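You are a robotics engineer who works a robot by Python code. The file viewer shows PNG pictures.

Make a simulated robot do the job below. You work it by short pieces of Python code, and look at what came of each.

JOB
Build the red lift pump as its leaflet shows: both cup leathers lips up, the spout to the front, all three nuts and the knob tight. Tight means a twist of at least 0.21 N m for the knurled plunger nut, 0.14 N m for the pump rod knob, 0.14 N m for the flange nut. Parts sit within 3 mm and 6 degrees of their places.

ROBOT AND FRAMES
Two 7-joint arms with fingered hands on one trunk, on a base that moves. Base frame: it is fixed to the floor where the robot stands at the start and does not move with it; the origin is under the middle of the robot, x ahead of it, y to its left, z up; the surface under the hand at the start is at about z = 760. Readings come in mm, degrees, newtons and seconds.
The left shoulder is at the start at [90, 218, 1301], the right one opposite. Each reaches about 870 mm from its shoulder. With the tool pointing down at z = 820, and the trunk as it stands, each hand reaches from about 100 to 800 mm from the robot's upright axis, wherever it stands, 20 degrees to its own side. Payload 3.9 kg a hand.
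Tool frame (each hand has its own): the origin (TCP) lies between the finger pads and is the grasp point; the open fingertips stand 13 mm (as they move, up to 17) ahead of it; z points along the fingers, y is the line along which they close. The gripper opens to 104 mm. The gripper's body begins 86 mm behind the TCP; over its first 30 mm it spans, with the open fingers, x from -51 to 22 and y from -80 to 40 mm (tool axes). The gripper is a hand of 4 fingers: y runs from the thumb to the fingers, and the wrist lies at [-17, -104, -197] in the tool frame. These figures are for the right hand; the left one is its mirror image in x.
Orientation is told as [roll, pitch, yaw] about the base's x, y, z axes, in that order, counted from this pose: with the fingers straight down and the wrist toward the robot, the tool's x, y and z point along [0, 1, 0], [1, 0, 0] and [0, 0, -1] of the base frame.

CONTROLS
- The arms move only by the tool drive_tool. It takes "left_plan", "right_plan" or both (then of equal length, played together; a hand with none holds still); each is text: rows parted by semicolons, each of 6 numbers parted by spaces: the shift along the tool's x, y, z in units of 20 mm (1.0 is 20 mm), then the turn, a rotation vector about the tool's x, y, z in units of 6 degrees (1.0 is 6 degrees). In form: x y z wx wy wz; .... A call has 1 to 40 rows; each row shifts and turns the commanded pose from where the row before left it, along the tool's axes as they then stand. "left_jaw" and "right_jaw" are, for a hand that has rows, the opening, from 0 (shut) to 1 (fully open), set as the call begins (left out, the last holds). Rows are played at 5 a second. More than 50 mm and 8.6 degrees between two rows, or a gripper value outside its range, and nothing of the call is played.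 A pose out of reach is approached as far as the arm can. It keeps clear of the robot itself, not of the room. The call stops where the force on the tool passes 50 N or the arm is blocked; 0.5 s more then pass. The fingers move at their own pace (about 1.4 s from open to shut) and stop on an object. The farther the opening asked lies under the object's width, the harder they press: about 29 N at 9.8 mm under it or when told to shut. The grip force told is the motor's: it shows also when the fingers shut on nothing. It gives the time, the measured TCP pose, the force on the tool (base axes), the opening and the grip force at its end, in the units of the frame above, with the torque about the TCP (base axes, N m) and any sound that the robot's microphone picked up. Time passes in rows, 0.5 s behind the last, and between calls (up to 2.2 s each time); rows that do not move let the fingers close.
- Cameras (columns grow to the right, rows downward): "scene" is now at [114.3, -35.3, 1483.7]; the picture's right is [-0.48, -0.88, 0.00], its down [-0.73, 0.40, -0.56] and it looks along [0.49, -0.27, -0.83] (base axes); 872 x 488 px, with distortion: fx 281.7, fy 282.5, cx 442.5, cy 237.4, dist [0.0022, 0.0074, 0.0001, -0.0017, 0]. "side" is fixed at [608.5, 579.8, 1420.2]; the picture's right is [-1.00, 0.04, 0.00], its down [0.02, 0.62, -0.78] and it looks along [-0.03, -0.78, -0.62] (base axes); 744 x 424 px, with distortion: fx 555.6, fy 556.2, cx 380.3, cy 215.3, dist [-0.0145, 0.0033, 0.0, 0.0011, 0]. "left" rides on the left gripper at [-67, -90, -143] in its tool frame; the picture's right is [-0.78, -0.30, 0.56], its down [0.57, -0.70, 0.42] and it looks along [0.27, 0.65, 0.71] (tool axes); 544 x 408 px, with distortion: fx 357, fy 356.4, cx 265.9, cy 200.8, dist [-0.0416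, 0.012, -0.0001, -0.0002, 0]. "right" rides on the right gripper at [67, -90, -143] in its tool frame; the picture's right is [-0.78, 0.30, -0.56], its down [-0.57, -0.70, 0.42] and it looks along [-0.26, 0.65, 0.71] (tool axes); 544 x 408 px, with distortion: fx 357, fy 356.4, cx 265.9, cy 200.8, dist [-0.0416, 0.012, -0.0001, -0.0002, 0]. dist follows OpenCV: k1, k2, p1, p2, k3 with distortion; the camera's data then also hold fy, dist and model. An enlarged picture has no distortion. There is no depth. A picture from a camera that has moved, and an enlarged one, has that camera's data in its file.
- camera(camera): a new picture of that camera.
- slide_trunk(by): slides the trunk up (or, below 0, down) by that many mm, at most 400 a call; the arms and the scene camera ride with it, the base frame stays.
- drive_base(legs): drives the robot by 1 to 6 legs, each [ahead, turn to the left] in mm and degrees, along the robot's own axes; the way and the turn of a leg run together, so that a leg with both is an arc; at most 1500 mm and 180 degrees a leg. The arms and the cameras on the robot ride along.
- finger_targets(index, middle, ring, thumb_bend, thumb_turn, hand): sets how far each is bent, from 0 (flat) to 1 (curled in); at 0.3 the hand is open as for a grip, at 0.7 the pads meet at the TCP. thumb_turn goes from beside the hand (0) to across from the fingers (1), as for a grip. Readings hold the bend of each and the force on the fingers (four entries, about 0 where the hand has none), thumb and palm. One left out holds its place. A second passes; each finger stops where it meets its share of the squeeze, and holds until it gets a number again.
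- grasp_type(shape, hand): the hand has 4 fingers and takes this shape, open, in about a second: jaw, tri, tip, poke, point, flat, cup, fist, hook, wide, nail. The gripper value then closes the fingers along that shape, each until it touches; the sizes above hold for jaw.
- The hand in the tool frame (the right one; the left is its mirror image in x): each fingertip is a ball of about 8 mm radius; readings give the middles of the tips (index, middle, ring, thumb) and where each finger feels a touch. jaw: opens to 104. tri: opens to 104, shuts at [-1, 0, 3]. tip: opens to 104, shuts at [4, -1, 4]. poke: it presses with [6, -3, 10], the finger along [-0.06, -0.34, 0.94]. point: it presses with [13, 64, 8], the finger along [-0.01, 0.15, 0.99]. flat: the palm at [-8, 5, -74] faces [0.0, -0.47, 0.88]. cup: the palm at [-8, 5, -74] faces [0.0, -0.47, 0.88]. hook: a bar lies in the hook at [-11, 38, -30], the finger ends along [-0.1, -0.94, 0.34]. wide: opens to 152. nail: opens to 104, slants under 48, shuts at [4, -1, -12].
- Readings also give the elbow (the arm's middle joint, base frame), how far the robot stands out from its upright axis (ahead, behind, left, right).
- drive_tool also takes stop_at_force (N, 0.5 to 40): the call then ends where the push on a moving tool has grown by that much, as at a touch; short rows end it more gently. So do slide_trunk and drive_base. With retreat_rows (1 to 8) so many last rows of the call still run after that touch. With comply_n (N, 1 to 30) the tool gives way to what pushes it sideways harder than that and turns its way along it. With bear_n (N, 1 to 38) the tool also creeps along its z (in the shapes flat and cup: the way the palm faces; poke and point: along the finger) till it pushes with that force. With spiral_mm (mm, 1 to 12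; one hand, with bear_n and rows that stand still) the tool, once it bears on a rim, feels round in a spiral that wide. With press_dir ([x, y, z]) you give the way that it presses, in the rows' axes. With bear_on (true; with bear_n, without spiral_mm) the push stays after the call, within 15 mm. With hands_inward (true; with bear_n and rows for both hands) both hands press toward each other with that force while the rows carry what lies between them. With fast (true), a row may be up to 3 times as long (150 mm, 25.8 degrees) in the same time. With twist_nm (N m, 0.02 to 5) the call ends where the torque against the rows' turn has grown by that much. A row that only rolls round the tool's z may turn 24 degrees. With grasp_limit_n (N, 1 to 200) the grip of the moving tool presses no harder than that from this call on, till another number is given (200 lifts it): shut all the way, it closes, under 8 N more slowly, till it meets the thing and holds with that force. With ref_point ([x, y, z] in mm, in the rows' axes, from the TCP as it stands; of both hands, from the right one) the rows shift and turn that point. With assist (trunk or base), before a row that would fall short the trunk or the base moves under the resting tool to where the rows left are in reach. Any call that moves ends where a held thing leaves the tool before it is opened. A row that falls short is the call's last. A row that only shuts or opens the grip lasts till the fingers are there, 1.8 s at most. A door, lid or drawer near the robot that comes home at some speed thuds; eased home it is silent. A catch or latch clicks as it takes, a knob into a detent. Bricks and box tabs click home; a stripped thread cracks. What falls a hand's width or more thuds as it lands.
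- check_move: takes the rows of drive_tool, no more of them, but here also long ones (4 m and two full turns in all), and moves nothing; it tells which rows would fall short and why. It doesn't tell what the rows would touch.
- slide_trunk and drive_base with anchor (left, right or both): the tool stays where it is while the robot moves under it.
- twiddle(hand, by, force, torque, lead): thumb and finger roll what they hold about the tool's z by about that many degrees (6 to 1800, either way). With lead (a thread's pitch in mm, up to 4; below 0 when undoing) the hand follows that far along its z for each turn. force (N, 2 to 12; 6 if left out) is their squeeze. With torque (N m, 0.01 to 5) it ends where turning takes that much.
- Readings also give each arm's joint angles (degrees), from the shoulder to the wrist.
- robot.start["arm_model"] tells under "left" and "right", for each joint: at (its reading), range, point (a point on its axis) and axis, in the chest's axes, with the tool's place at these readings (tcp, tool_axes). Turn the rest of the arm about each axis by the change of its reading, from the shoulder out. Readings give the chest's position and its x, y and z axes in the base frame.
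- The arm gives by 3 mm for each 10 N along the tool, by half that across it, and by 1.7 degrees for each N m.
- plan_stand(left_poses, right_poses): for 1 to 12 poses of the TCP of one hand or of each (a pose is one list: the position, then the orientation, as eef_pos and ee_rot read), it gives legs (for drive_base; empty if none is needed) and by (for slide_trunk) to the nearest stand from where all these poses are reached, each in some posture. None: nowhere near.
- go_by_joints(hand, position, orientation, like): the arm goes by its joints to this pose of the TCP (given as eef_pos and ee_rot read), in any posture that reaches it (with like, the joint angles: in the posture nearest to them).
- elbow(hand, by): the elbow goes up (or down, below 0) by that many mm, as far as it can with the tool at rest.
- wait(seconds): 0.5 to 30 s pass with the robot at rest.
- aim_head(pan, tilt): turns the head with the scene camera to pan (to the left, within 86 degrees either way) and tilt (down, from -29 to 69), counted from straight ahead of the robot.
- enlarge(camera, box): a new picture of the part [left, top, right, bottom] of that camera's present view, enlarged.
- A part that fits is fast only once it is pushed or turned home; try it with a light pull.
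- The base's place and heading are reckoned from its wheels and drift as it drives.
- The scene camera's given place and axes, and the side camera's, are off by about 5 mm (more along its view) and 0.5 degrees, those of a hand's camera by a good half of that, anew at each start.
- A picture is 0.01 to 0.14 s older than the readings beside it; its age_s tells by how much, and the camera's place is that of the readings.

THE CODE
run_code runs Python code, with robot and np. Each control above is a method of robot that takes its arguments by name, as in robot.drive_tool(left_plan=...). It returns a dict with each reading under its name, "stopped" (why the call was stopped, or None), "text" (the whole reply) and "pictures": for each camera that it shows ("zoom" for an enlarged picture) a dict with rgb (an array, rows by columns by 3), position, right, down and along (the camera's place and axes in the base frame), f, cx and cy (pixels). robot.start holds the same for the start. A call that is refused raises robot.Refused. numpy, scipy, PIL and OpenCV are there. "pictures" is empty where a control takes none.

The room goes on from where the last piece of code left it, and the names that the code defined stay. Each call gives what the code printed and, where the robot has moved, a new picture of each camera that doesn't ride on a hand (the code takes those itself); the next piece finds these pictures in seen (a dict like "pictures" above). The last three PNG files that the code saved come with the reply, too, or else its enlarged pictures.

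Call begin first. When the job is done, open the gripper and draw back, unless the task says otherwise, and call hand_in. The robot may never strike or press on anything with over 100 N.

Request:
begin()

```text
The code runs in /workdir/runs/start0.
clock: 0.0
left_eef_pos: [604.3, -24.3, 1086.9]
left_ee_rot: [0.0, 0.1, -0.1]
left_contact_force: [0.2, 0.0, -0.5]
left_torque: [-0.01, 0.04, 0.0]
left_gripper_width: 103.6
left_finger_force: 0.0
left_shape: jaw
left_bend: [0.3, 0.3, 0.3, 0.3, 0.98]
left_finger forces: [0.0, 0.1, 0.0, 0.0, 0.0, 0.0]
left_fingertips: [[-12.3, 59.0, 2.7], [10.6, 60.5, 3.9], [35.0, 59.7, 0.3], [-0.8, -60.6, 0.9]]
left_joint angles: [76.8, 38.0, -61.7, 87.6, -129.0, 80.2, -116.2]
left_elbow: [365.4, 308.5, 1278.1]
right_eef_pos: [389.4, -320.2, 1042.4]
right_ee_rot: [0.0, 0.0, 0.0]
right_contact_force: [-0.3, 0.1, 0.0]
right_torque: [0.02, 0.01, -0.01]
right_gripper_width: 103.4
right_finger_force: 0.0
right_shape: jaw
right_bend: [0.3, 0.3, 0.3, 0.3, 0.98]
right_finger forces: [0.0, 0.0, 0.0, 0.0, 0.0, 0.1]
right_fingertips: [[12.5, 58.5, 3.2], [-11.4, 59.8, 3.5], [-35.0, 58.9, -0.3], [0.3, -59.9, 0.8]]
right_joint angles: [2.4, 145.0, -44.8, 143.8, -17.3, -12.1, 143.2]
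right_elbow: [84.0, -405.4, 1511.4]
trunk travel left (down, up): [-739.0, 201.0]
robot x, y, heading: [-1.9, 2.6, 0.0]
stands out: [683.0, 235.0, 378.0, 483.0]
chest position: [0.2, 0.7, 1286.5]
chest axes: [[1.0, 0.0, -0.0002], [0.0, 1.0, 0.0001], [0.0002, -0.0001, 1.0]]
head pan, tilt: [-28.7, 56.0]
at 0 s; pictures: scene, side
```

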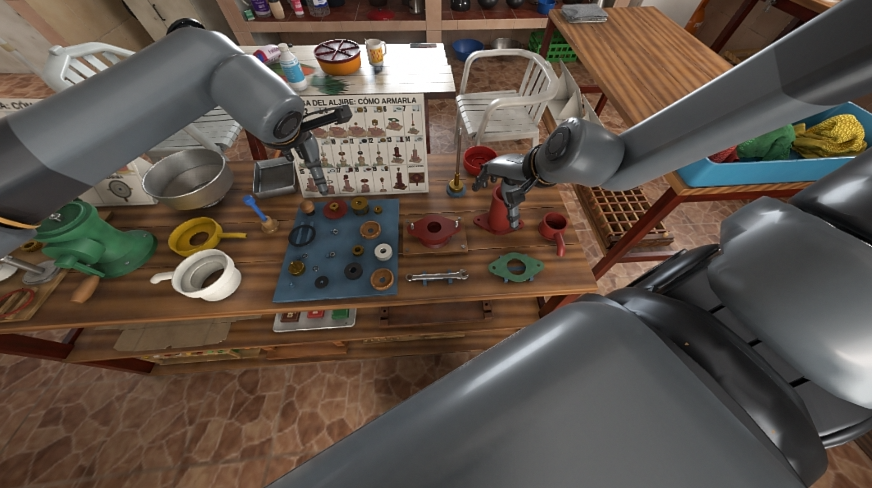

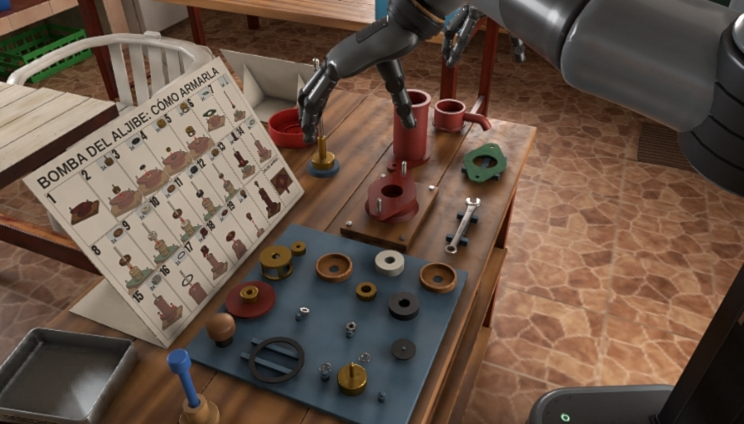

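```python
import numpy as np, cv2
from PIL import Image
print(robot.start.keys())
r=robot.enlarge(camera="scene",box=[295,85,435,200])
print(r['text'])
Image.fromarray(r['pictures']['zoom']['rgb']).save('a.png')
r=robot.enlarge(camera="side",box=[20,50,320,350])
Image.fromarray(r['pictures']['zoom']['rgb']).save('b.png')
print(r['pictures']['zoom']['rgb'].shape, {k:v for k,v in r['pictures']['zoom'].items() if k!='rgb'})
print(robot.start['arm_model'])
```

```text
dict_keys(['stopped', 'text', 'clock', 'left_eef_pos', 'left_ee_rot', 'left_contact_force', 'left_torque', 'left_gripper_width', 'left_finger_force', 'left_shape', 'left_bend', 'left_finger forces', 'left_fingertips', 'left_joint angles', 'left_elbow', 'right_eef_pos', 'right_ee_rot', 'right_contact_force', 'right_torque', 'right_gripper_width', 'right_finger_force', 'right_shape', 'right_bend', 'right_finger forces', 'right_fingertips', 'right_joint angles', 'right_elbow', 'trunk travel left (down, up)', 'robot x, y, heading', 'stands out', 'chest position', 'chest axes', 'head pan, tilt', 'pictures', 'arm_model'])
4.25 times; it has an f, cx and cy of its own
(423, 744, 3) {'position': array([ 608.5,  579.8, 1420.2]), 'right': array([-0.9993,  0.0387,  0.    ]), 'down': array([ 0.024 ,  0.6201, -0.7841]), 'along': array([-0.0303, -0.7835, -0.6206]), 'f': 778.7, 'cx': 543.2, 'cy': 233.1, 'age_s': 0.02}
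{'left': {'at': [76.78, 38.0, -61.7, 87.63, -129.03, 80.16, -116.18], 'range': [[-66.0, 170.0], [-23.0, 147.0], [-147.0, 147.0], [2.0, 144.0], [-164.0, 164.0], [-115.0, 115.0], [-172.0, 172.0]], 'point': [[69.8, 153.7, 0.1], [89.8, 218.5, 15.2], [168.7, 253.4, 6.6], [365.2, 308.0, -9.6], [440.9, 224.7, 0.9], [501.1, -7.4, -3.3], [534.2, -7.4, -47.2]], 'axis': [[0.0, -0.9554, -0.2954], [0.2285, -0.2876, 0.9301], [-0.91, -0.4025, 0.0991], [-0.0373, -0.1587, -0.9866], [-0.4501, 0.8842, -0.1252], [0.7166, 0.4413, 0.5402], [-0.6019, -0.0001, 0.7985]], 'slides': [False, False, False, False, False, False, False], 'tcp': [605.6, -24.2, -199.8], 'tool_axes': [[-0.0002, 1.0, -0.0001], [1.0, 0.0002, 0.0002], [0.0002, -0.0001, -1.0]]}, 'right': {'at': [2.43, 145.04, -44.83, 143.81, -17.31, -12.15, 143.16], 'range': [[-66.0, 170.0], [-23.0, 147.0], [-147.0, 147.0], [2.0, 144.0], [-164.0, 164.0], [-115.0, 115.0], [-172.0, 172.0]], 'point': [[69.8, -153.4, 0.1], [70.7, -222.9, 0.1], [68.4, -272.6, 71.2], [84.9, -405.6, 225.8], [151.5, -415.5, 135.0], [286.1, -336.9, -47.2], [319.2, -336.8, -91.2]], 'axis': [[0.0, -0.9553, 0.2956], [-0.9991, -0.0126, -0.0407], [-0.0262, -0.573, 0.8191], [0.6805, 0.59, 0.4345], [0.4535, 0.1267, -0.8822], [0.4785, 0.8005, 0.3609], [0.6016, 0.0005, -0.7988]], 'slides': [False, False, False, False, False, False, False], 'tcp': [390.4, -320.0, -243.8], 'tool_axes': [[-0.0006, 1.0, 0.0002], [1.0, 0.0006, -0.0003], [-0.0003, 0.0002, -1.0]]}}
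at 0 s; pictures: a.png, b.png
```

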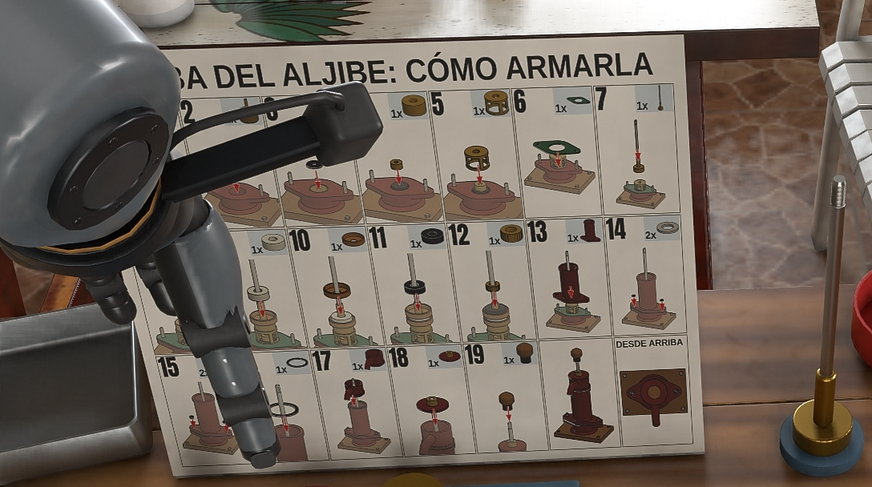

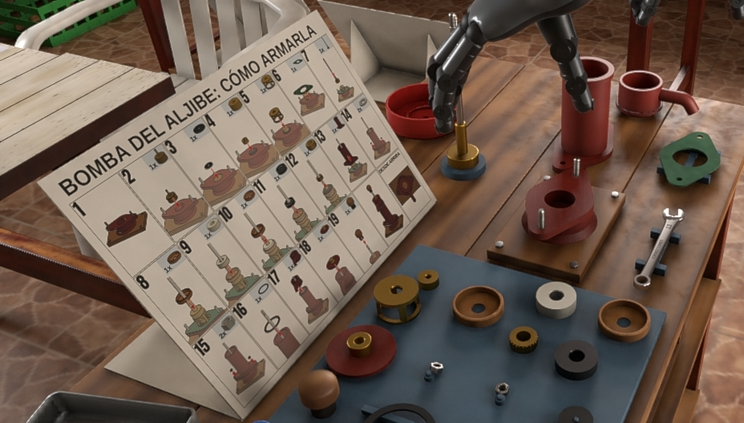

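```python
import time
from scipy.spatial.transform import Rotation as Rot
R0=np.array([[0,1,0],[1,0,0],[0,0,-1.]]).T
def rpy2R(rpy): return Rot.from_euler('xyz',rpy,degrees=True).as_matrix()@R0
def R2rpy(R): return Rot.from_matrix(R@R0.T).as_euler('xyz',degrees=True)
S=dict(robot.start)
def upd(r):
    for k,v in r.items():
        if k not in('pictures',): S[k]=v
    return r
def pose(h): return np.array(S[h+'_eef_pos'],float), rpy2R(S[h+'_ee_rot'])
def rows_to(p0,Ra,p1,Rb,step=40,astep=8,n=None):
    d=np.array(p1,float)-p0
    rv=Rot.from_matrix(Ra.T@Rb).as_rotvec()
    if n is None: n=max(1,int(np.ceil(np.linalg.norm(d)/step)),int(np.ceil(np.degrees(np.linalg.norm(rv))/astep)))
    rows=[];R=Ra.copy()
    for i in range(n):
        rows.append(np.r_[R.T@d/n/20,np.degrees(rv)/n/6])
        R=R@Rot.from_rotvec(rv/n).as_matrix()
    return rows
def fmt(rows): return '; '.join(' '.join('%.4f'%x for x in r) for r in rows)
def brief(h):
    print(h,'pos',S[h+'_eef_pos'],'rot',S[h+'_ee_rot'],'F',S[h+'_contact_force'],'T',S[h+'_torque'],'w',S[h+'_gripper_width'],'gf',S[h+'_finger_force'],'stop',S.get('stopped'))
def save(name,img): Image.fromarray(img).save(name)
def zoom(cam,box,name=None):
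    r=robot.enlarge(camera=cam,box=[int(b) for b in box]); p=r['pictures']['zoom']
    if name: save(name,p['rgb'])
    return p
p,R=pose('left')
rows=rows_to(p,R,[450,250,1100],R)
print(robot.check_move(left_plan=fmt(rows))['text'])
r=upd(robot.drive_tool(left_plan=fmt(rows)))
print(r['text'])
```

```text
every row is in reach
left fingertips at the last pose, as now bent (base frame): [[510.0, 238.0, 1096.0], [511.0, 261.0, 1095.0], [511.0, 285.0, 1099.0], [391.0, 250.0, 1098.0]]
clock: 2.9
left_eef_pos: [451.2, 250.6, 1099.1]
left_ee_rot: [0.0, 0.1, -0.1]
left_contact_force: [-0.4, 0.2, -0.2]
left_torque: [-0.01, 0.0, -0.02]
left_gripper_width: 103.6
left_finger_force: 0.0
left_shape: jaw
left_bend: [0.3, 0.3, 0.3, 0.3, 0.98]
left_finger forces: [0.1, 0.0, 0.0, 0.1, 0.0, 0.0]
left_fingertips: [[-12.3, 59.0, 2.7], [10.6, 60.5, 3.9], [35.0, 59.7, 0.3], [-0.8, -60.6, 0.9]]
left_joint angles: [52.9, 109.5, -52.4, 132.5, -104.3, 51.9, -128.0]
left_elbow: [108.3, 493.0, 1386.9]
right_eef_pos: [389.7, -320.4, 1042.1]
right_ee_rot: [0.0, 0.1, 0.0]
right_contact_force: [-0.7, 0.1, 0.3]
right_torque: [-0.02, 0.03, -0.01]
right_gripper_width: 103.4
right_finger_force: 0.1
right_shape: jaw
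right_bend: [0.3, 0.3, 0.3, 0.3, 0.98]
right_finger forces: [0.0, 0.1, 0.0, 0.0, 0.0, 0.0]
right_fingertips: [[12.5, 58.5, 3.2], [-11.4, 59.8, 3.5], [-35.0, 58.9, -0.3], [0.3, -59.9, 0.8]]
right_joint angles: [2.4, 145.0, -44.8, 143.8, -17.3, -12.2, 143.1]
right_elbow: [84.0, -405.4, 1511.4]
left joints allow a turn about the tool's z of: [20.0, -320.0]
trunk travel left (down, up): [-739.0, 201.0]
robot x, y, heading: [-1.9, 2.6, 0.0]
stands out: [528.0, 235.0, 573.0, 483.0]
chest position: [0.4, 0.6, 1286.5]
chest axes: [[1.0, -0.0001, -0.0004], [0.0001, 1.0, 0.0001], [0.0004, -0.0001, 1.0]]
head pan, tilt: [-28.7, 56.0]
at 3 s; pictures: scene, side
```

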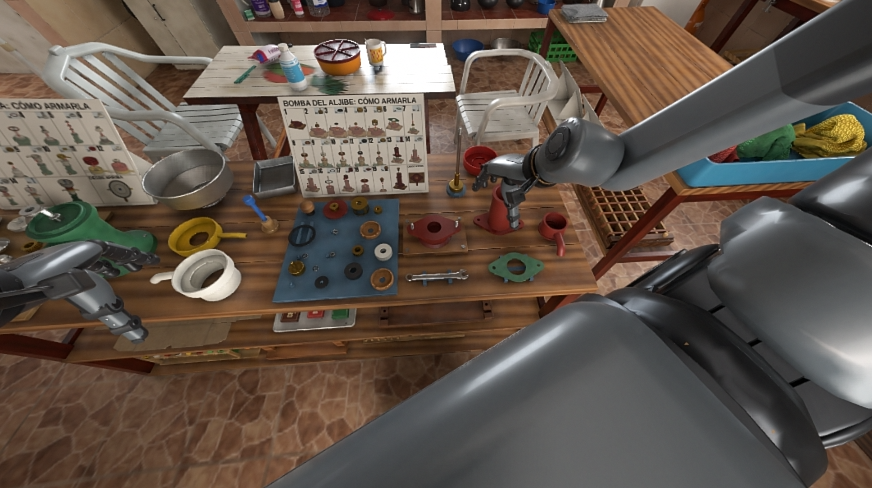

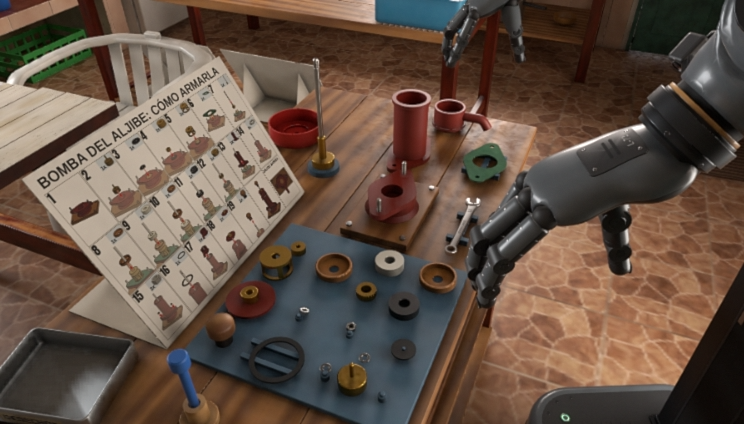

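```python
zoom('scene',[278,92,360,146],'a.png')
zoom('scene',[350,92,432,146],'b.png')
zoom('scene',[280,135,362,189],'c.png')
```

```text
at 3 s; pictures: a.png, b.png, c.png
```

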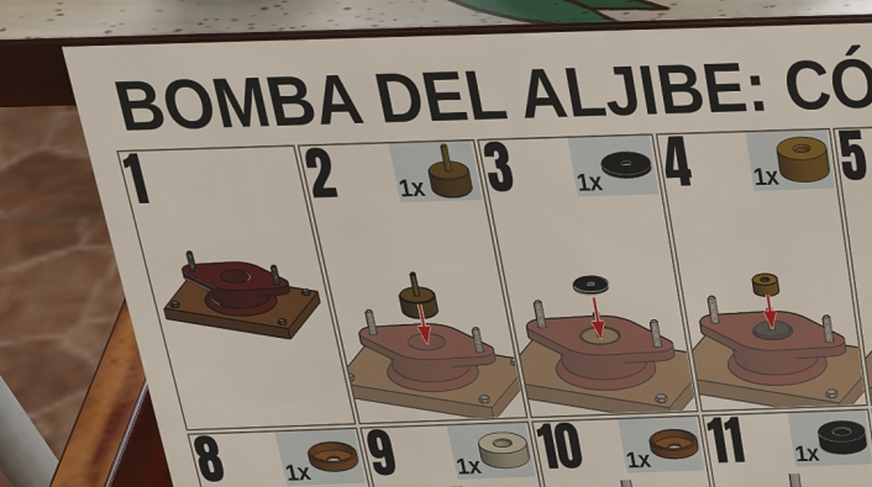

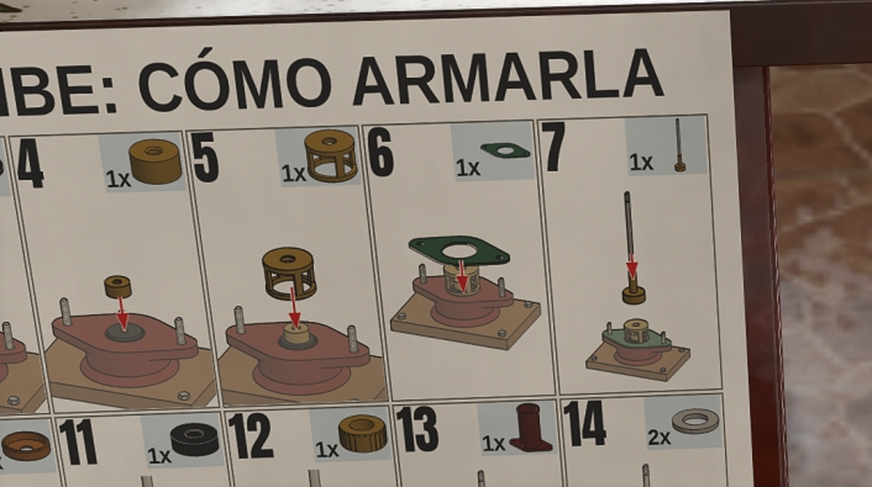

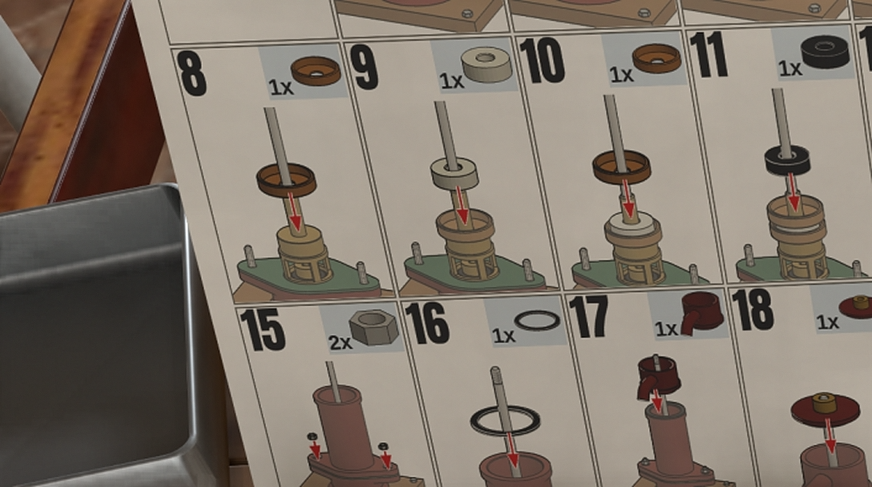

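```python
zoom('scene',[350,130,432,176],'a.png')
zoom('scene',[290,155,372,201],'b.png')
zoom('scene',[350,155,432,201],'c.png')
```

```text
at 3 s; pictures: a.png, b.png, c.png
```

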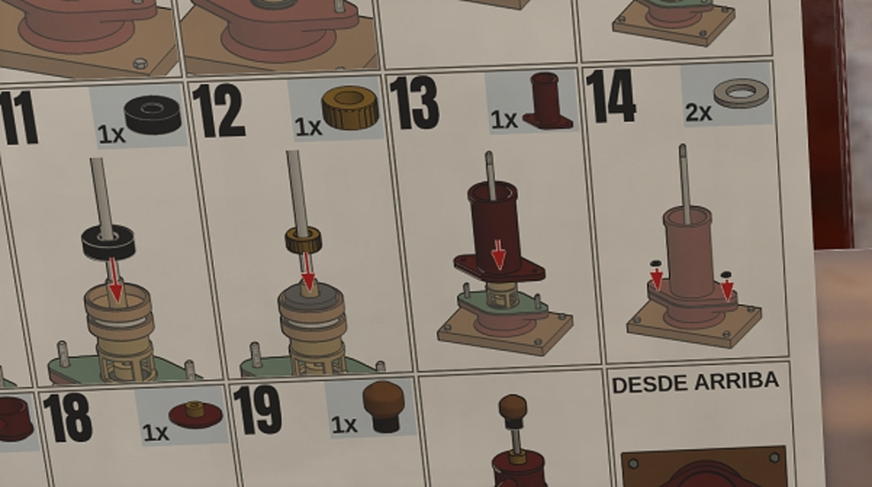

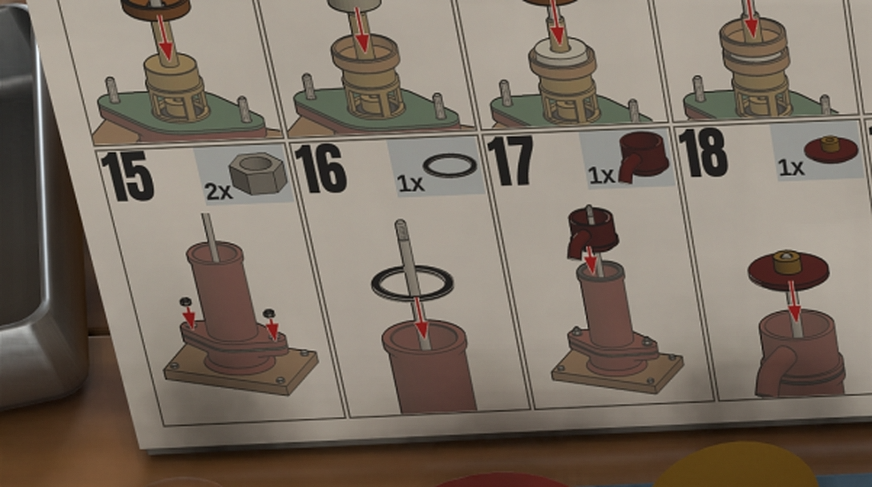

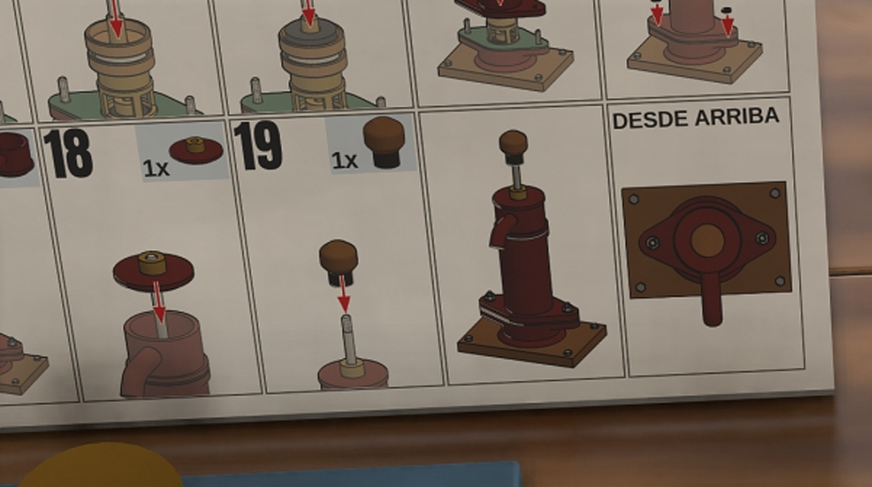

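```python
zoom('scene',[265,190,465,305],'a.png')
zoom('side',[190,225,480,424],'b.png')
zoom('side',[270,50,530,260],'c.png')
```

```text
at 3 s; pictures: a.png, b.png, c.png
```

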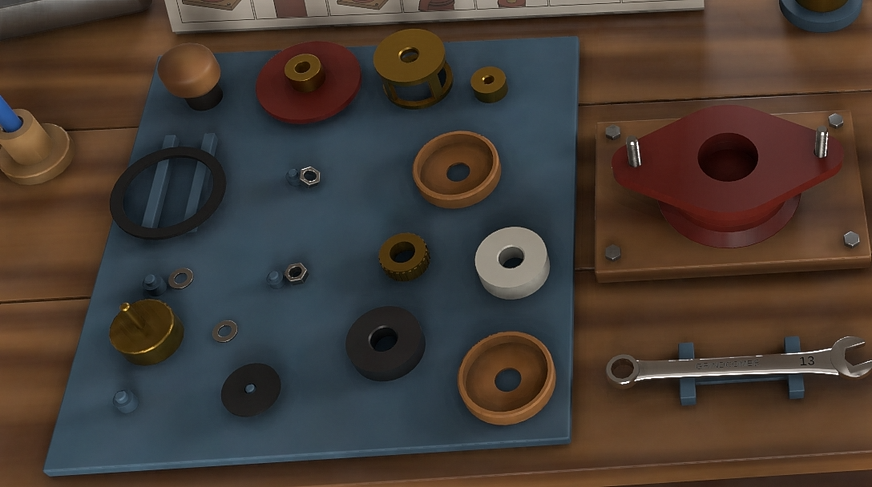

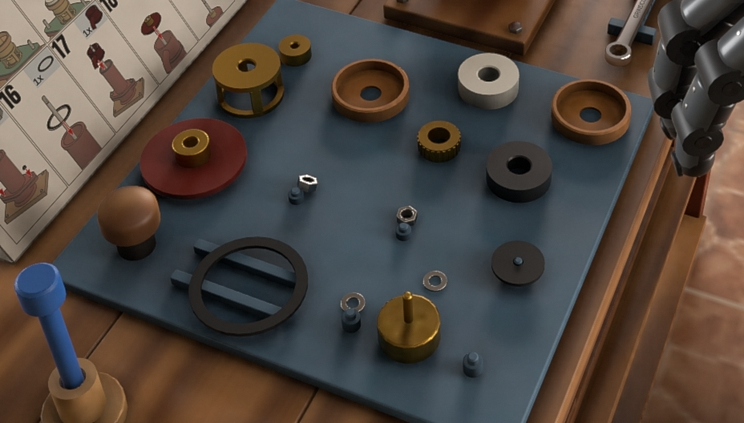

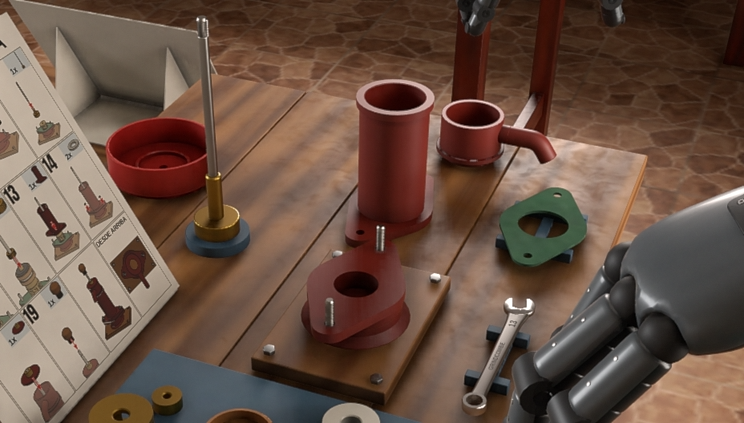

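```python
def camK(p):
    return p['f'],p.get('fy',p['f']),p['cx'],p['cy'],np.array(p.get('dist',[0,0,0,0,0]),float)
def camR(p):
    M=np.array([p['right'],p['down'],p['along']],float)
    u,s,vt=np.linalg.svd(M); return u@vt
def ray(p,uv):
    fx,fy,cx,cy,d=camK(p)
    K=np.array([[fx,0,cx],[0,fy,cy],[0,0,1]])
    xy=cv2.undistortPoints(np.array([[uv]],float),K,d)[0,0]
    v=camR(p).T@np.array([xy[0],xy[1],1]); return np.array(p['position'],float),v/np.linalg.norm(v)
def proj(p,X):
    fx,fy,cx,cy,d=camK(p)
    X=np.atleast_2d(np.array(X,float)); c=(X-np.array(p['position']))@camR(p).T
    x=c[:,0]/c[:,2];y=c[:,1]/c[:,2];r2=x*x+y*y
    k=1+d[0]*r2+d[1]*r2**2+d[4]*r2**3
    xd=x*k+2*d[2]*x*y+d[3]*(r2+2*x*x); yd=y*k+d[2]*(r2+2*y*y)+2*d[3]*x*y
    o=np.c_[fx*xd+cx,fy*yd+cy]
    return o[0] if len(o)==1 else o
def onz(p,uv,z):
    o,v=ray(p,uv); return o+v*(z-o[2])/v[2]
def tri(obs):
    A=np.zeros((3,3));b=np.zeros(3);rs=[]
    for p,uv in obs:
        o,v=ray(p,uv);M=np.eye(3)-np.outer(v,v);A+=M;b+=M@o;rs.append((o,M))
    X=np.linalg.solve(A,b)
    return X,[round(float(np.linalg.norm(M@(X-o))),2) for o,M in rs]
np.set_printoptions(precision=2,suppress=True,linewidth=160)
A=zoom('scene',[265,190,465,305]);B=zoom('side',[190,225,480,424]);C=zoom('side',[270,50,530,260])
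print({k:v for k,v in seen['scene'].items() if k!='rgb'})
for n,a,b in [('cage',(409,53),(247,65)),('weight',(488,79),(295,43)),('lid',(302,67),(190,141)),('white',(511,254),(489,73)),('black',(384,335),(519,163)),('knurl',(403,251),(439,133)),('cup1',(458,172),(370,93)),('cup2',(508,379),(590,114)),('disc',(250,388),(518,260)),('seatpin',(125,306),(407,294)),('nut1',(310,175),(307,181)),('nut2',(296,272),(406,213)),('w1',(181,278),(353,301)),('w2',(225,331),(434,281)),('matcorner',(578,37),(287,0))]:
    print(n,*tri([(A,a),(B,b)]))
for n,a,b in [('basehole',(728,156),(356,284)),('studL',(632,142),(329,300)),('studR',(822,131),(381,228))]:
    print(n,*tri([(A,a),(C,b)]))
sc=seen['scene'];sd=seen['side']
for n,a,b in [('rodtop',(459,111),(316,59)),('gasket',(515,266),(484,160)),('spout',(555,219),(449,106))]:
    print(n,*tri([(sc,a),(sd,b)]))
for uv in [(0,333),(597,291),(570,183),(275,302),(397,296),(399,199),(303,199)]: print(uv,onz(sc,uv,760))
save('a.png',zoom('scene',[440,100,600,300])['rgb'])
```

```text
{'position': array([ 114.6,  -35.3, 1483.6]), 'right': array([-0.48, -0.88,  0.  ]), 'down': array([-0.73,  0.4 , -0.56]), 'along': array([ 0.49, -0.27, -0.83]), 'f': 281.7, 'cx': 442.5, 'cy': 237.4, 'fy': 282.5, 'dist': array([ 0.  ,  0.01,  0.  , -0.  ,  0.  ]), 'model': 'radial', 'age_s': 0.031}
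cage [750.94 -86.85 813.88] [0.57, 0.57]
weight [ 719.06 -132.27  793.62] [1.93, 1.93]
lid [783.57 -14.13 807.19] [1.67, 1.67]
white [565.94 -89.28 795.89] [1.49, 1.49]
black [549.01   5.3  795.38] [2.0, 2.0]
knurl [605.16 -26.8  794.5 ] [2.49, 2.49]
cup1 [658.02 -83.3  782.82] [2.29, 2.29]
cup2 [489.45 -54.04 782.17] [2.98, 2.98]
disc [555.03  90.84 794.49] [2.97, 2.97]
seatpin [627.14 138.63 826.72] [2.43, 2.43]
nut1 [700.23  10.64 789.26] [1.53, 1.53]
nut2 [629.18  42.06 787.42] [2.71, 2.71]
w1 [663.3  111.82 785.19] [2.53, 2.53]
w2 [610.71  96.53 782.9 ] [2.73, 2.73]
matcorner [ 735.36 -210.23  777.76] [1.13, 1.13]
basehole [ 553.42 -248.41  818.98] [2.08, 2.08]
studL [ 579.45 -190.38  843.64] [3.18, 3.18]
studR [ 526.84 -306.67  841.26] [2.14, 2.14]
rodtop [ 696.98 -403.14 1031.47] [20.04, 20.04]
gasket [ 349.29 -397.16  784.03] [4.34, 4.34]
spout [ 404.18 -575.81  820.74] [1.15, 1.15]
(0, 333) [811.75 801.98 760.  ]
(597, 291) [ 182.69 -557.11  760.  ]
(570, 183) [ 527.97 -780.11  760.  ]
(275, 302) [574.86 222.58 760.  ]
(397, 296) [433.56 -69.35 760.  ]
(399, 199) [ 751.14 -215.23  760.  ]
(303, 199) [907.26  70.48 760.  ]
at 3 s; pictures: a.png
```

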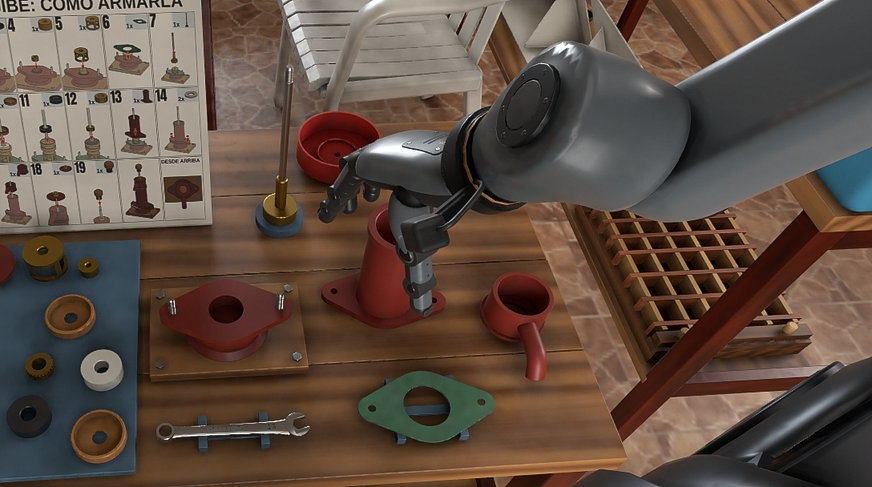

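```python
r=upd(robot.drive_base(legs=[[0,-24.3]]))
print(r['text'])
r=upd(robot.aim_head(pan=0,tilt=52))
print(S['robot x, y, heading'],S['head pan, tilt'])
```

```text
clock: 5.0
left_eef_pos: [513.8, 45.9, 1100.8]
left_ee_rot: [-0.1, 0.0, -24.0]
left_contact_force: [-0.5, -0.3, -0.5]
left_torque: [-0.01, -0.04, -0.02]
left_gripper_width: 103.6
left_finger_force: 0.0
left_shape: jaw
left_bend: [0.3, 0.3, 0.3, 0.3, 0.98]
left_finger forces: [0.1, 0.1, 0.0, 0.1, 0.1, 0.1]
left_fingertips: [[-12.3, 59.0, 2.7], [10.6, 60.5, 3.9], [35.0, 59.7, 0.3], [-0.8, -60.6, 0.9]]
left_joint angles: [52.9, 109.5, -52.3, 132.5, -104.3, 51.9, -128.1]
left_elbow: [297.9, 410.3, 1388.6]
right_eef_pos: [227.1, -452.3, 1041.4]
right_ee_rot: [0.2, 0.0, -23.8]
right_contact_force: [0.5, -0.3, 0.3]
right_torque: [-0.03, 0.04, -0.02]
right_gripper_width: 103.4
right_finger_force: 0.1
right_shape: jaw
right_bend: [0.3, 0.3, 0.3, 0.3, 0.98]
right_finger forces: [0.0, 0.1, 0.0, 0.1, 0.0, 0.0]
right_fingertips: [[12.5, 58.5, 3.2], [-11.4, 59.8, 3.5], [-35.7, 59.7, 0.0], [0.3, -59.9, 0.8]]
right_joint angles: [2.6, 145.0, -45.0, 143.8, -17.3, -12.1, 143.1]
right_elbow: [-86.8, -404.2, 1512.8]
trunk travel left (down, up): [-739.0, 201.0]
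robot x, y, heading: [0.1, 2.2, -24.0]
stands out: [528.0, 242.0, 573.0, 483.0]
chest position: [-0.1, 0.2, 1286.5]
chest axes: [[0.9141, -0.4056, -0.0002], [0.4056, 0.9141, 0.0005], [-0.0001, -0.0005, 1.0]]
head pan, tilt: [-28.7, 56.0]
[0.1, 2.2, -24.0] [-0.1, 52.1]
at 6 s; pictures: scene, side
```

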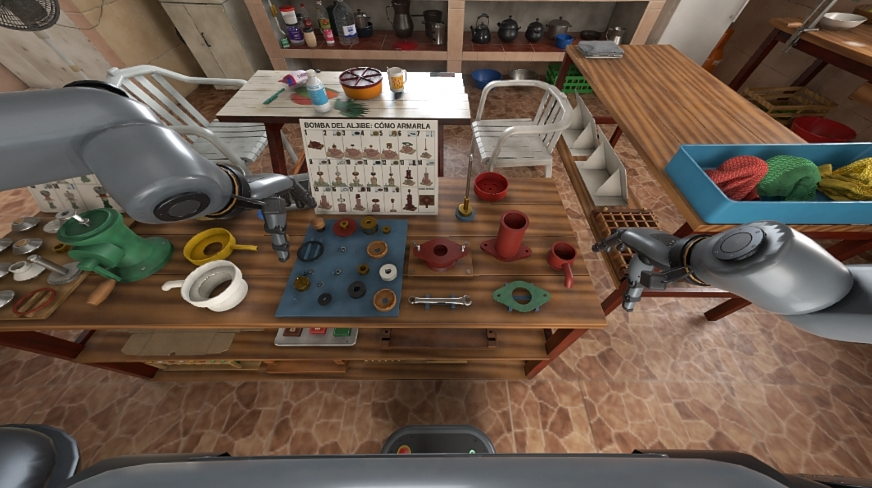

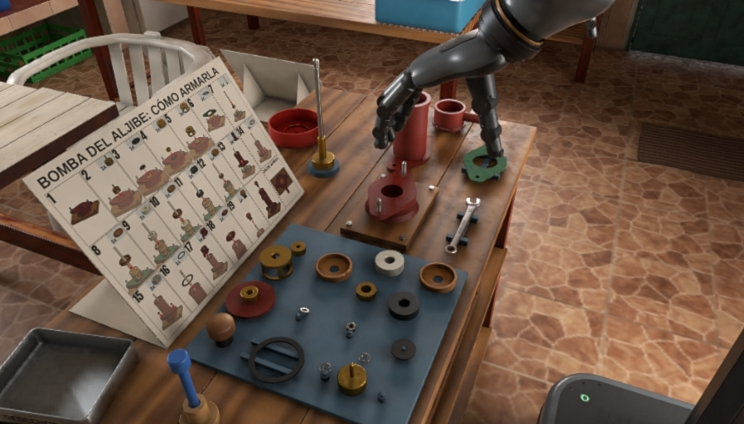

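```python
W=Rot.from_euler('z',24,degrees=True).as_matrix()   # base -> table frame
def pose(h): return W@np.array(S[h+'_eef_pos'],float), W@rpy2R(S[h+'_ee_rot'])
def brief(h):
    p,R=pose(h)
    print(h,'p',p.round(1),'rpy',R2rpy(R).round(1),'F',(W@np.array(S[h+'_contact_force'])).round(1),'T',(W@np.array(S[h+'_torque'])).round(2),'w',S[h+'_gripper_width'],'gf',S[h+'_finger_force'],'ff',S[h+'_finger forces'],'stop:',S.get('stopped'))
def conv(p,cam):
    q=dict(p)
    for k in('position','right','down','along'): q[k]=W@np.array(p[k],float)
    q['cam']=cam
    return q
def pic(cam,name=None):
    r=robot.camera(camera=cam); q=conv(r['pictures'][cam],cam)
    if name: save(name,q['rgb'])
    return q
def zoom(cam,box,name=None):
    r=robot.enlarge(camera=cam,box=[int(round(b)) for b in box]); q=conv(r['pictures']['zoom'],cam)
    if name: save(name,q['rgb'])
    return q
def move(h,p1=None,R1=None,jaw=None,step=40,astep=8,n=None,hold=0,**kw):
    p,R=pose(h)
    if p1 is None: p1=p
    if R1 is None: R1=R
    R1=np.array(R1,float)
    if R1.ndim==1: R1=rpy2R(R1)
    rows=rows_to(p,R,p1,R1,step,astep,n)+[np.zeros(6)]*hold
    a={h+'_plan':fmt(rows)}
    if jaw is not None: a[h+'_jaw']=jaw
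    return upd(robot.drive_tool(**a,**kw))
r=upd(robot.grasp_type(shape='tip',hand='left'))
print(S['left_fingertips'],S['left_bend'],S['left_gripper_width'])
r=robot.camera(camera='left'); print(r['text'], r.keys())
q=pic('left','a.png'); print({k:v for k,v in q.items() if k!='rgb'})
for j in (0.5,0.2,0.1):
    move('left',jaw=j,hold=2); print(j,S['left_fingertips'],S['left_bend'],S['left_gripper_width']); brief('left')
q=pic('left','b.png')
zoom('side',[340,0,640,200],'c.png')
```

```text
[[-11.3, 57.7, 3.3], [10.8, -2.6, -44.0], [29.9, -7.1, -50.2], [-0.8, -60.6, 0.9]] [0.32, 0.92, 0.93, 0.3, 0.98] 98.3
taken dict_keys(['stopped', 'text', 'taken', 'pictures'])
{'position': array([ 359.15,  184.64, 1242.5 ]), 'right': array([-0.3 , -0.78, -0.56]), 'down': array([-0.7 ,  0.57, -0.43]), 'along': array([ 0.65,  0.26, -0.71]), 'f': 357.0, 'cx': 265.9, 'cy': 200.8, 'fy': 356.4, 'dist': array([-0.04,  0.01, -0.  , -0.  ,  0.  ]), 'model': 'radial', 'age_s': 0.037, 'cam': 'left'}
0.5 [[-10.0, 33.5, 3.9], [11.1, -4.6, -44.4], [29.6, -7.3, -53.2], [0.0, -34.6, 3.6]] [0.51, 0.93, 0.95, 0.51, 1.0] 51.1
left p [ 450.8  251.2 1100.7] rpy [-0.1  0.  -0. ] F [-0.5 -0.7  0.1] T [ 0.03 -0.01 -0.01] w 51.1 gf 0.2 ff [0.0, 0.1, 0.0, 0.0, 0.1, 0.1] stop: None
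0.2 [[-8.2, 16.9, 4.1], [10.9, -2.8, -44.8], [29.9, -7.2, -53.6], [0.2, -19.1, 3.5]] [0.63, 0.93, 0.95, 0.62, 1.0] 21.8
left p [ 451.9  251.6 1098.6] rpy [-0.1  0.  -0. ] F [-0.5 -0.9  0.4] T [-0.03  0.01 -0.02] w 21.8 gf 0.0 ff [0.0, 0.0, 0.0, 0.0, 0.0, 0.0] stop: None
0.1 [[-8.5, 12.0, 4.2], [10.7, -2.2, -46.2], [29.9, -7.2, -53.6], [-0.1, -12.6, 3.3]] [0.67, 0.93, 0.95, 0.67, 1.0] 9.7
left p [ 452.   251.5 1098.5] rpy [-0.1  0.  -0. ] F [ 0.3  0.3 -0.2] T [0.01 0.   0.03] w 9.7 gf 0.1 ff [0.0, 0.0, 0.0, 0.0, 0.1, 0.0] stop: None
at 13 s; pictures: scene, side, a.png, b.png, c.png
```

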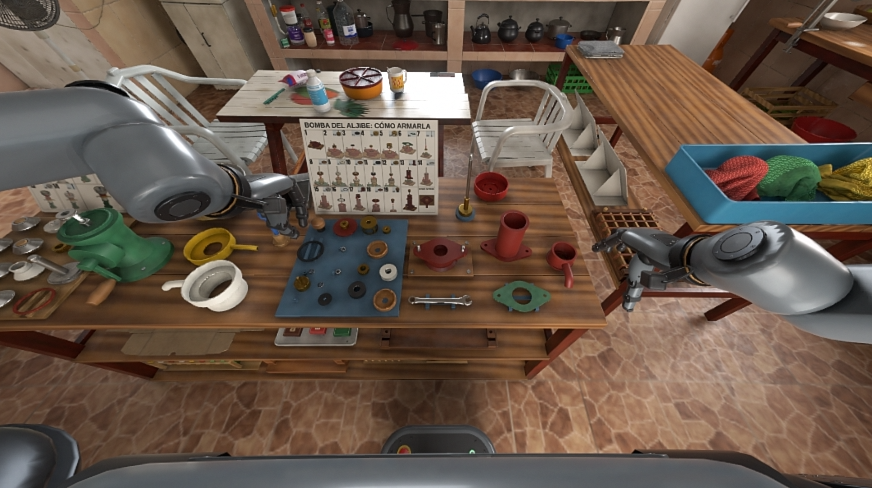

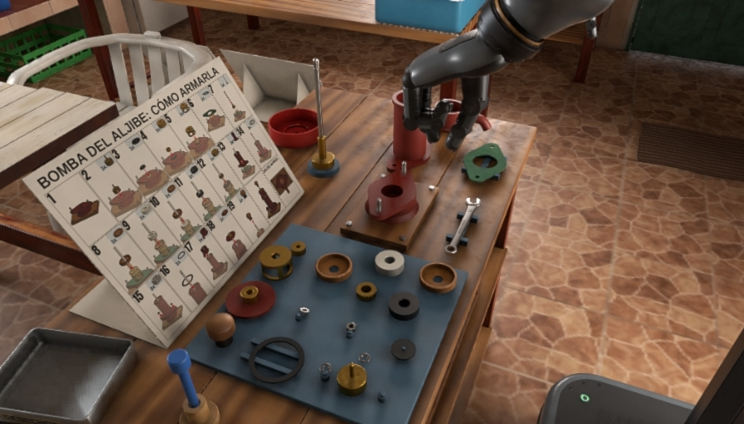

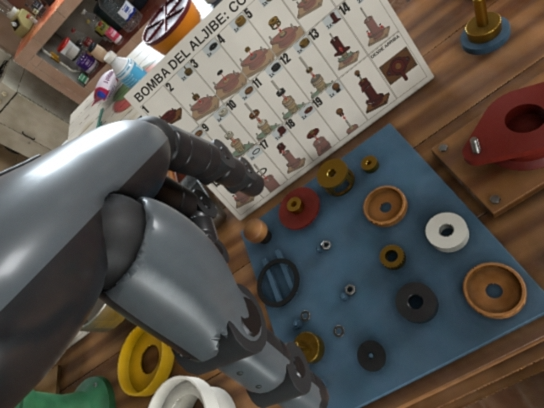

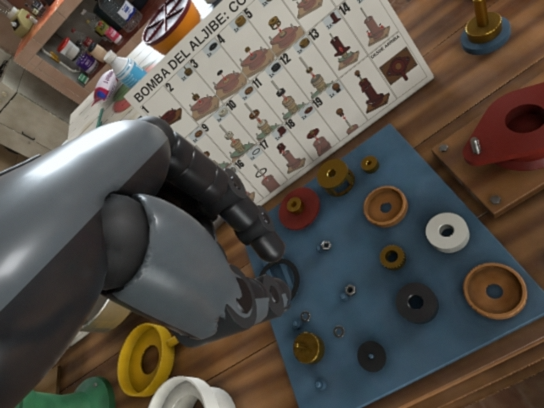

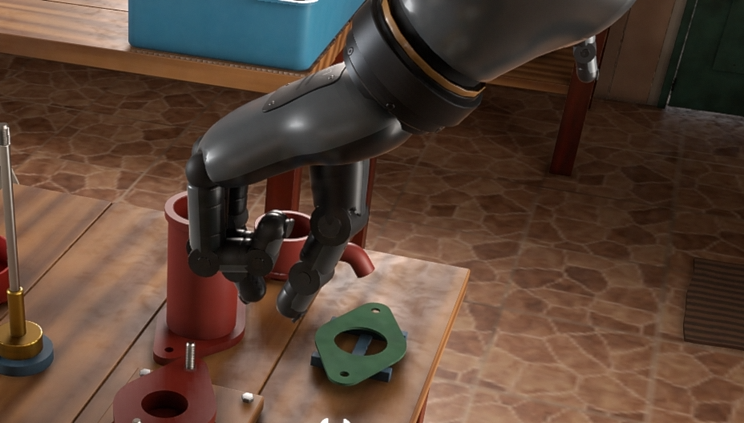

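```python
t=time.time()
sc=pic('scene');sd=pic('side')
A=zoom('scene',[400,130,600,320],'a.png');C=zoom('side',[270,50,530,260])
print(time.time()-t)
for n,a,b in [('leafTR',(438,120),(219,56)),('leafBR',(437,214),(305,193)),('leafBL',(316,214),(165,346)),('leafTL',(299,118),(24,181)),('bluebrush',(262,212),(178,358))]:
    print(n,*tri([(sc,a),(sd,b)]))
```

```text
5.544155597686768
leafTR [ 930.27   13.1  1034.97] [0.77, 0.77]
leafBR [780.63  18.41 781.51] [1.2, 1.2]
leafBL [783.06 427.68 786.17] [6.26, 6.26]
leafTL [ 925.24  427.29 1040.04] [1.78, 1.78]
bluebrush [671.02 503.14 910.44] [2.55, 2.55]
at 13 s; pictures: a.png
```

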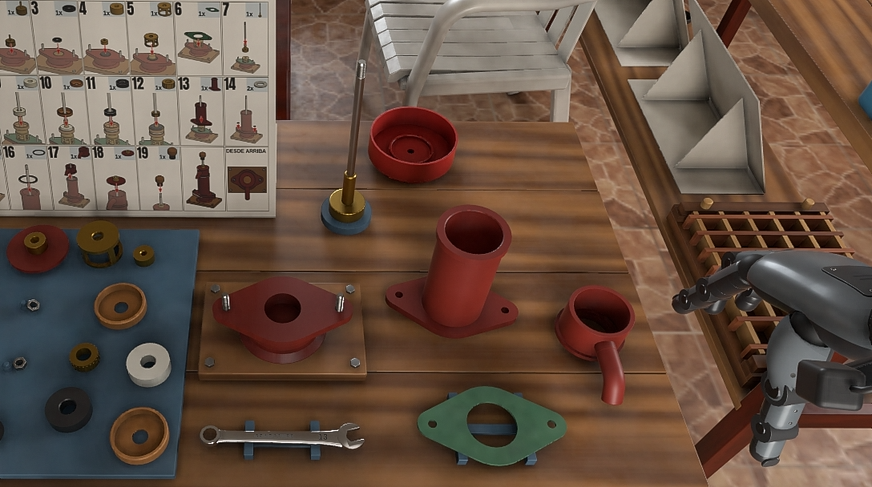

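```python
for n,a,b in [('rodtop',(362,62),(202,19)),('cyltop',(474,231),(395,96)),('spouttop',(602,308),(472,113)),('rodbase',(346,203),(216,218)),('basehole',(282,307),(356,284)),('gasket',(492,426),(543,226))]:
    print(n,*tri([(A,a),(C,b)]))
def views(cam):
    out=[]
    if cam in('left','right'):
        out.append(pic(cam))
    return out
CAL=[]
def grab(h,tiles=True):
    p,R=pose(h)
    ims=[pic(h)]
    if tiles:
        xs=[(200,544)] if h=='left' else [(0,344)]
        for x0,x1 in xs:
            for y0,y1 in [(0,258),(150,408)]:
                ims.append(zoom(h,[x0,y0,x1,y1]))
    CAL.append(dict(h=h,p=p,R=R,ims=ims))
    return ims
upd(robot.grasp_type(shape='tip',hand='left'))
move('left',jaw=0.1)
for p1,o in [([480,300,1000],[0,0,0]),([560,330,950],[0,0,-40]),([620,330,950],[0,0,-80]),([600,150,960],[0,0,-50])]:
    p,R=pose('left'); rows=rows_to(p,R,p1,rpy2R(o))
    print(robot.check_move(left_plan=fmt(rows))['text'].split('\n')[0])
    move('left',p1,o); brief('left'); print(S['left_joint angles'],W@S['left_elbow'],S['chest position'])
    grab('left')
save('a.png',np.vstack([np.hstack([c['ims'][0]['rgb'] for c in CAL[i:i+2]]) for i in (0,2)]))
```

```text
rodtop [ 789.53  -80.25 1014.26] [0.56, 0.56]
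cyltop [ 641.27 -199.06  909.47] [2.05, 2.05]
spouttop [ 599.57 -353.18  825.49] [1.57, 1.57]
rodbase [786.77 -76.66 801.99] [3.47, 3.47]
basehole [603.15   6.02 824.6 ] [2.77, 2.77]
gasket [ 478.61 -218.59  781.63] [3.37, 3.37]
every row is in reach
left p [ 478.4  301.5 1001.8] rpy [ 0.1  0.1 -0. ] F [ 0.6 -0.3  0.2] T [0.02 0.02 0.  ] w 8.3 gf 0.0 ff [0.0, 0.1, 0.1, 0.0, 0.0, 0.1] stop: None
[43.0, 102.2, -59.2, 122.0, -117.4, 40.3, -128.7] [ 128.73  501.3  1352.4 ] [0.2, 0.7, 1286.5]
left hand would fall short: row 3, 4, 5, 6 (row 3: joint 7 at its end (1 is at the shoulder); short by 5.0 mm and 2.0 degrees; another posture of the arm reaches the last pose; with assist the robot looks for a place from which the rows are in reach)
left p [517.3 313.  978.3] rpy [  0.2   0.  -17.6] F [ 0.3 -0.6 -1.1] T [-0.    0.01  0.06] w 8.3 gf 0.0 ff [0.1, 0.0, 0.0, 0.0, 0.0, 0.0] stop: None
[45.4, 96.5, -67.7, 106.7, -93.1, 27.5, -171.8] [ 150.16  504.06 1328.  ] [0.4, -0.4, 1286.3]
left hand would fall short: row 1, 2, 3, 4, 5, 6, 7, 8 (row 1: joint 7 at its end (1 is at the shoulder); short by 13.0 mm and 8.0 degrees; another posture of the arm reaches the last pose; with assist the robot looks for a place from which the rows are in reach)
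left p [517.5 313.5 977.8] rpy [  0.1  -0.1 -17.6] F [-0.2  0.4  0.5] T [0.04 0.04 0.02] w 8.3 gf 0.0 ff [0.0, 0.0, 0.0, 0.1, 0.0, 0.0] stop: None
[45.3, 96.5, -67.7, 106.7, -93.2, 27.4, -171.7] [ 150.16  504.06 1328.  ] [0.7, -0.1, 1286.3]
left hand would fall short: row 2, 3, 4, 5 (row 2: joint 7 at its end (1 is at the shoulder); short by 37.0 mm and 8.0 degrees; another posture of the arm reaches the last pose; with assist the robot looks for a place from which the rows are in reach)
left p [527.  289.  974.5] rpy [  0.5  -0.2 -21.4] F [ 0.3 -0.2  0.4] T [ 0.02 -0.04  0.  ] w 8.3 gf 0.0 ff [0.0, 0.0, 0.0, 0.0, 0.0, 0.1] stop: None
[73.9, 93.1, -99.2, 105.5, -89.9, 22.2, -172.6] [ 182.28  487.49 1349.9 ] [-0.1, 0.6, 1285.6]
at 19 s; pictures: scene, side, a.png
```

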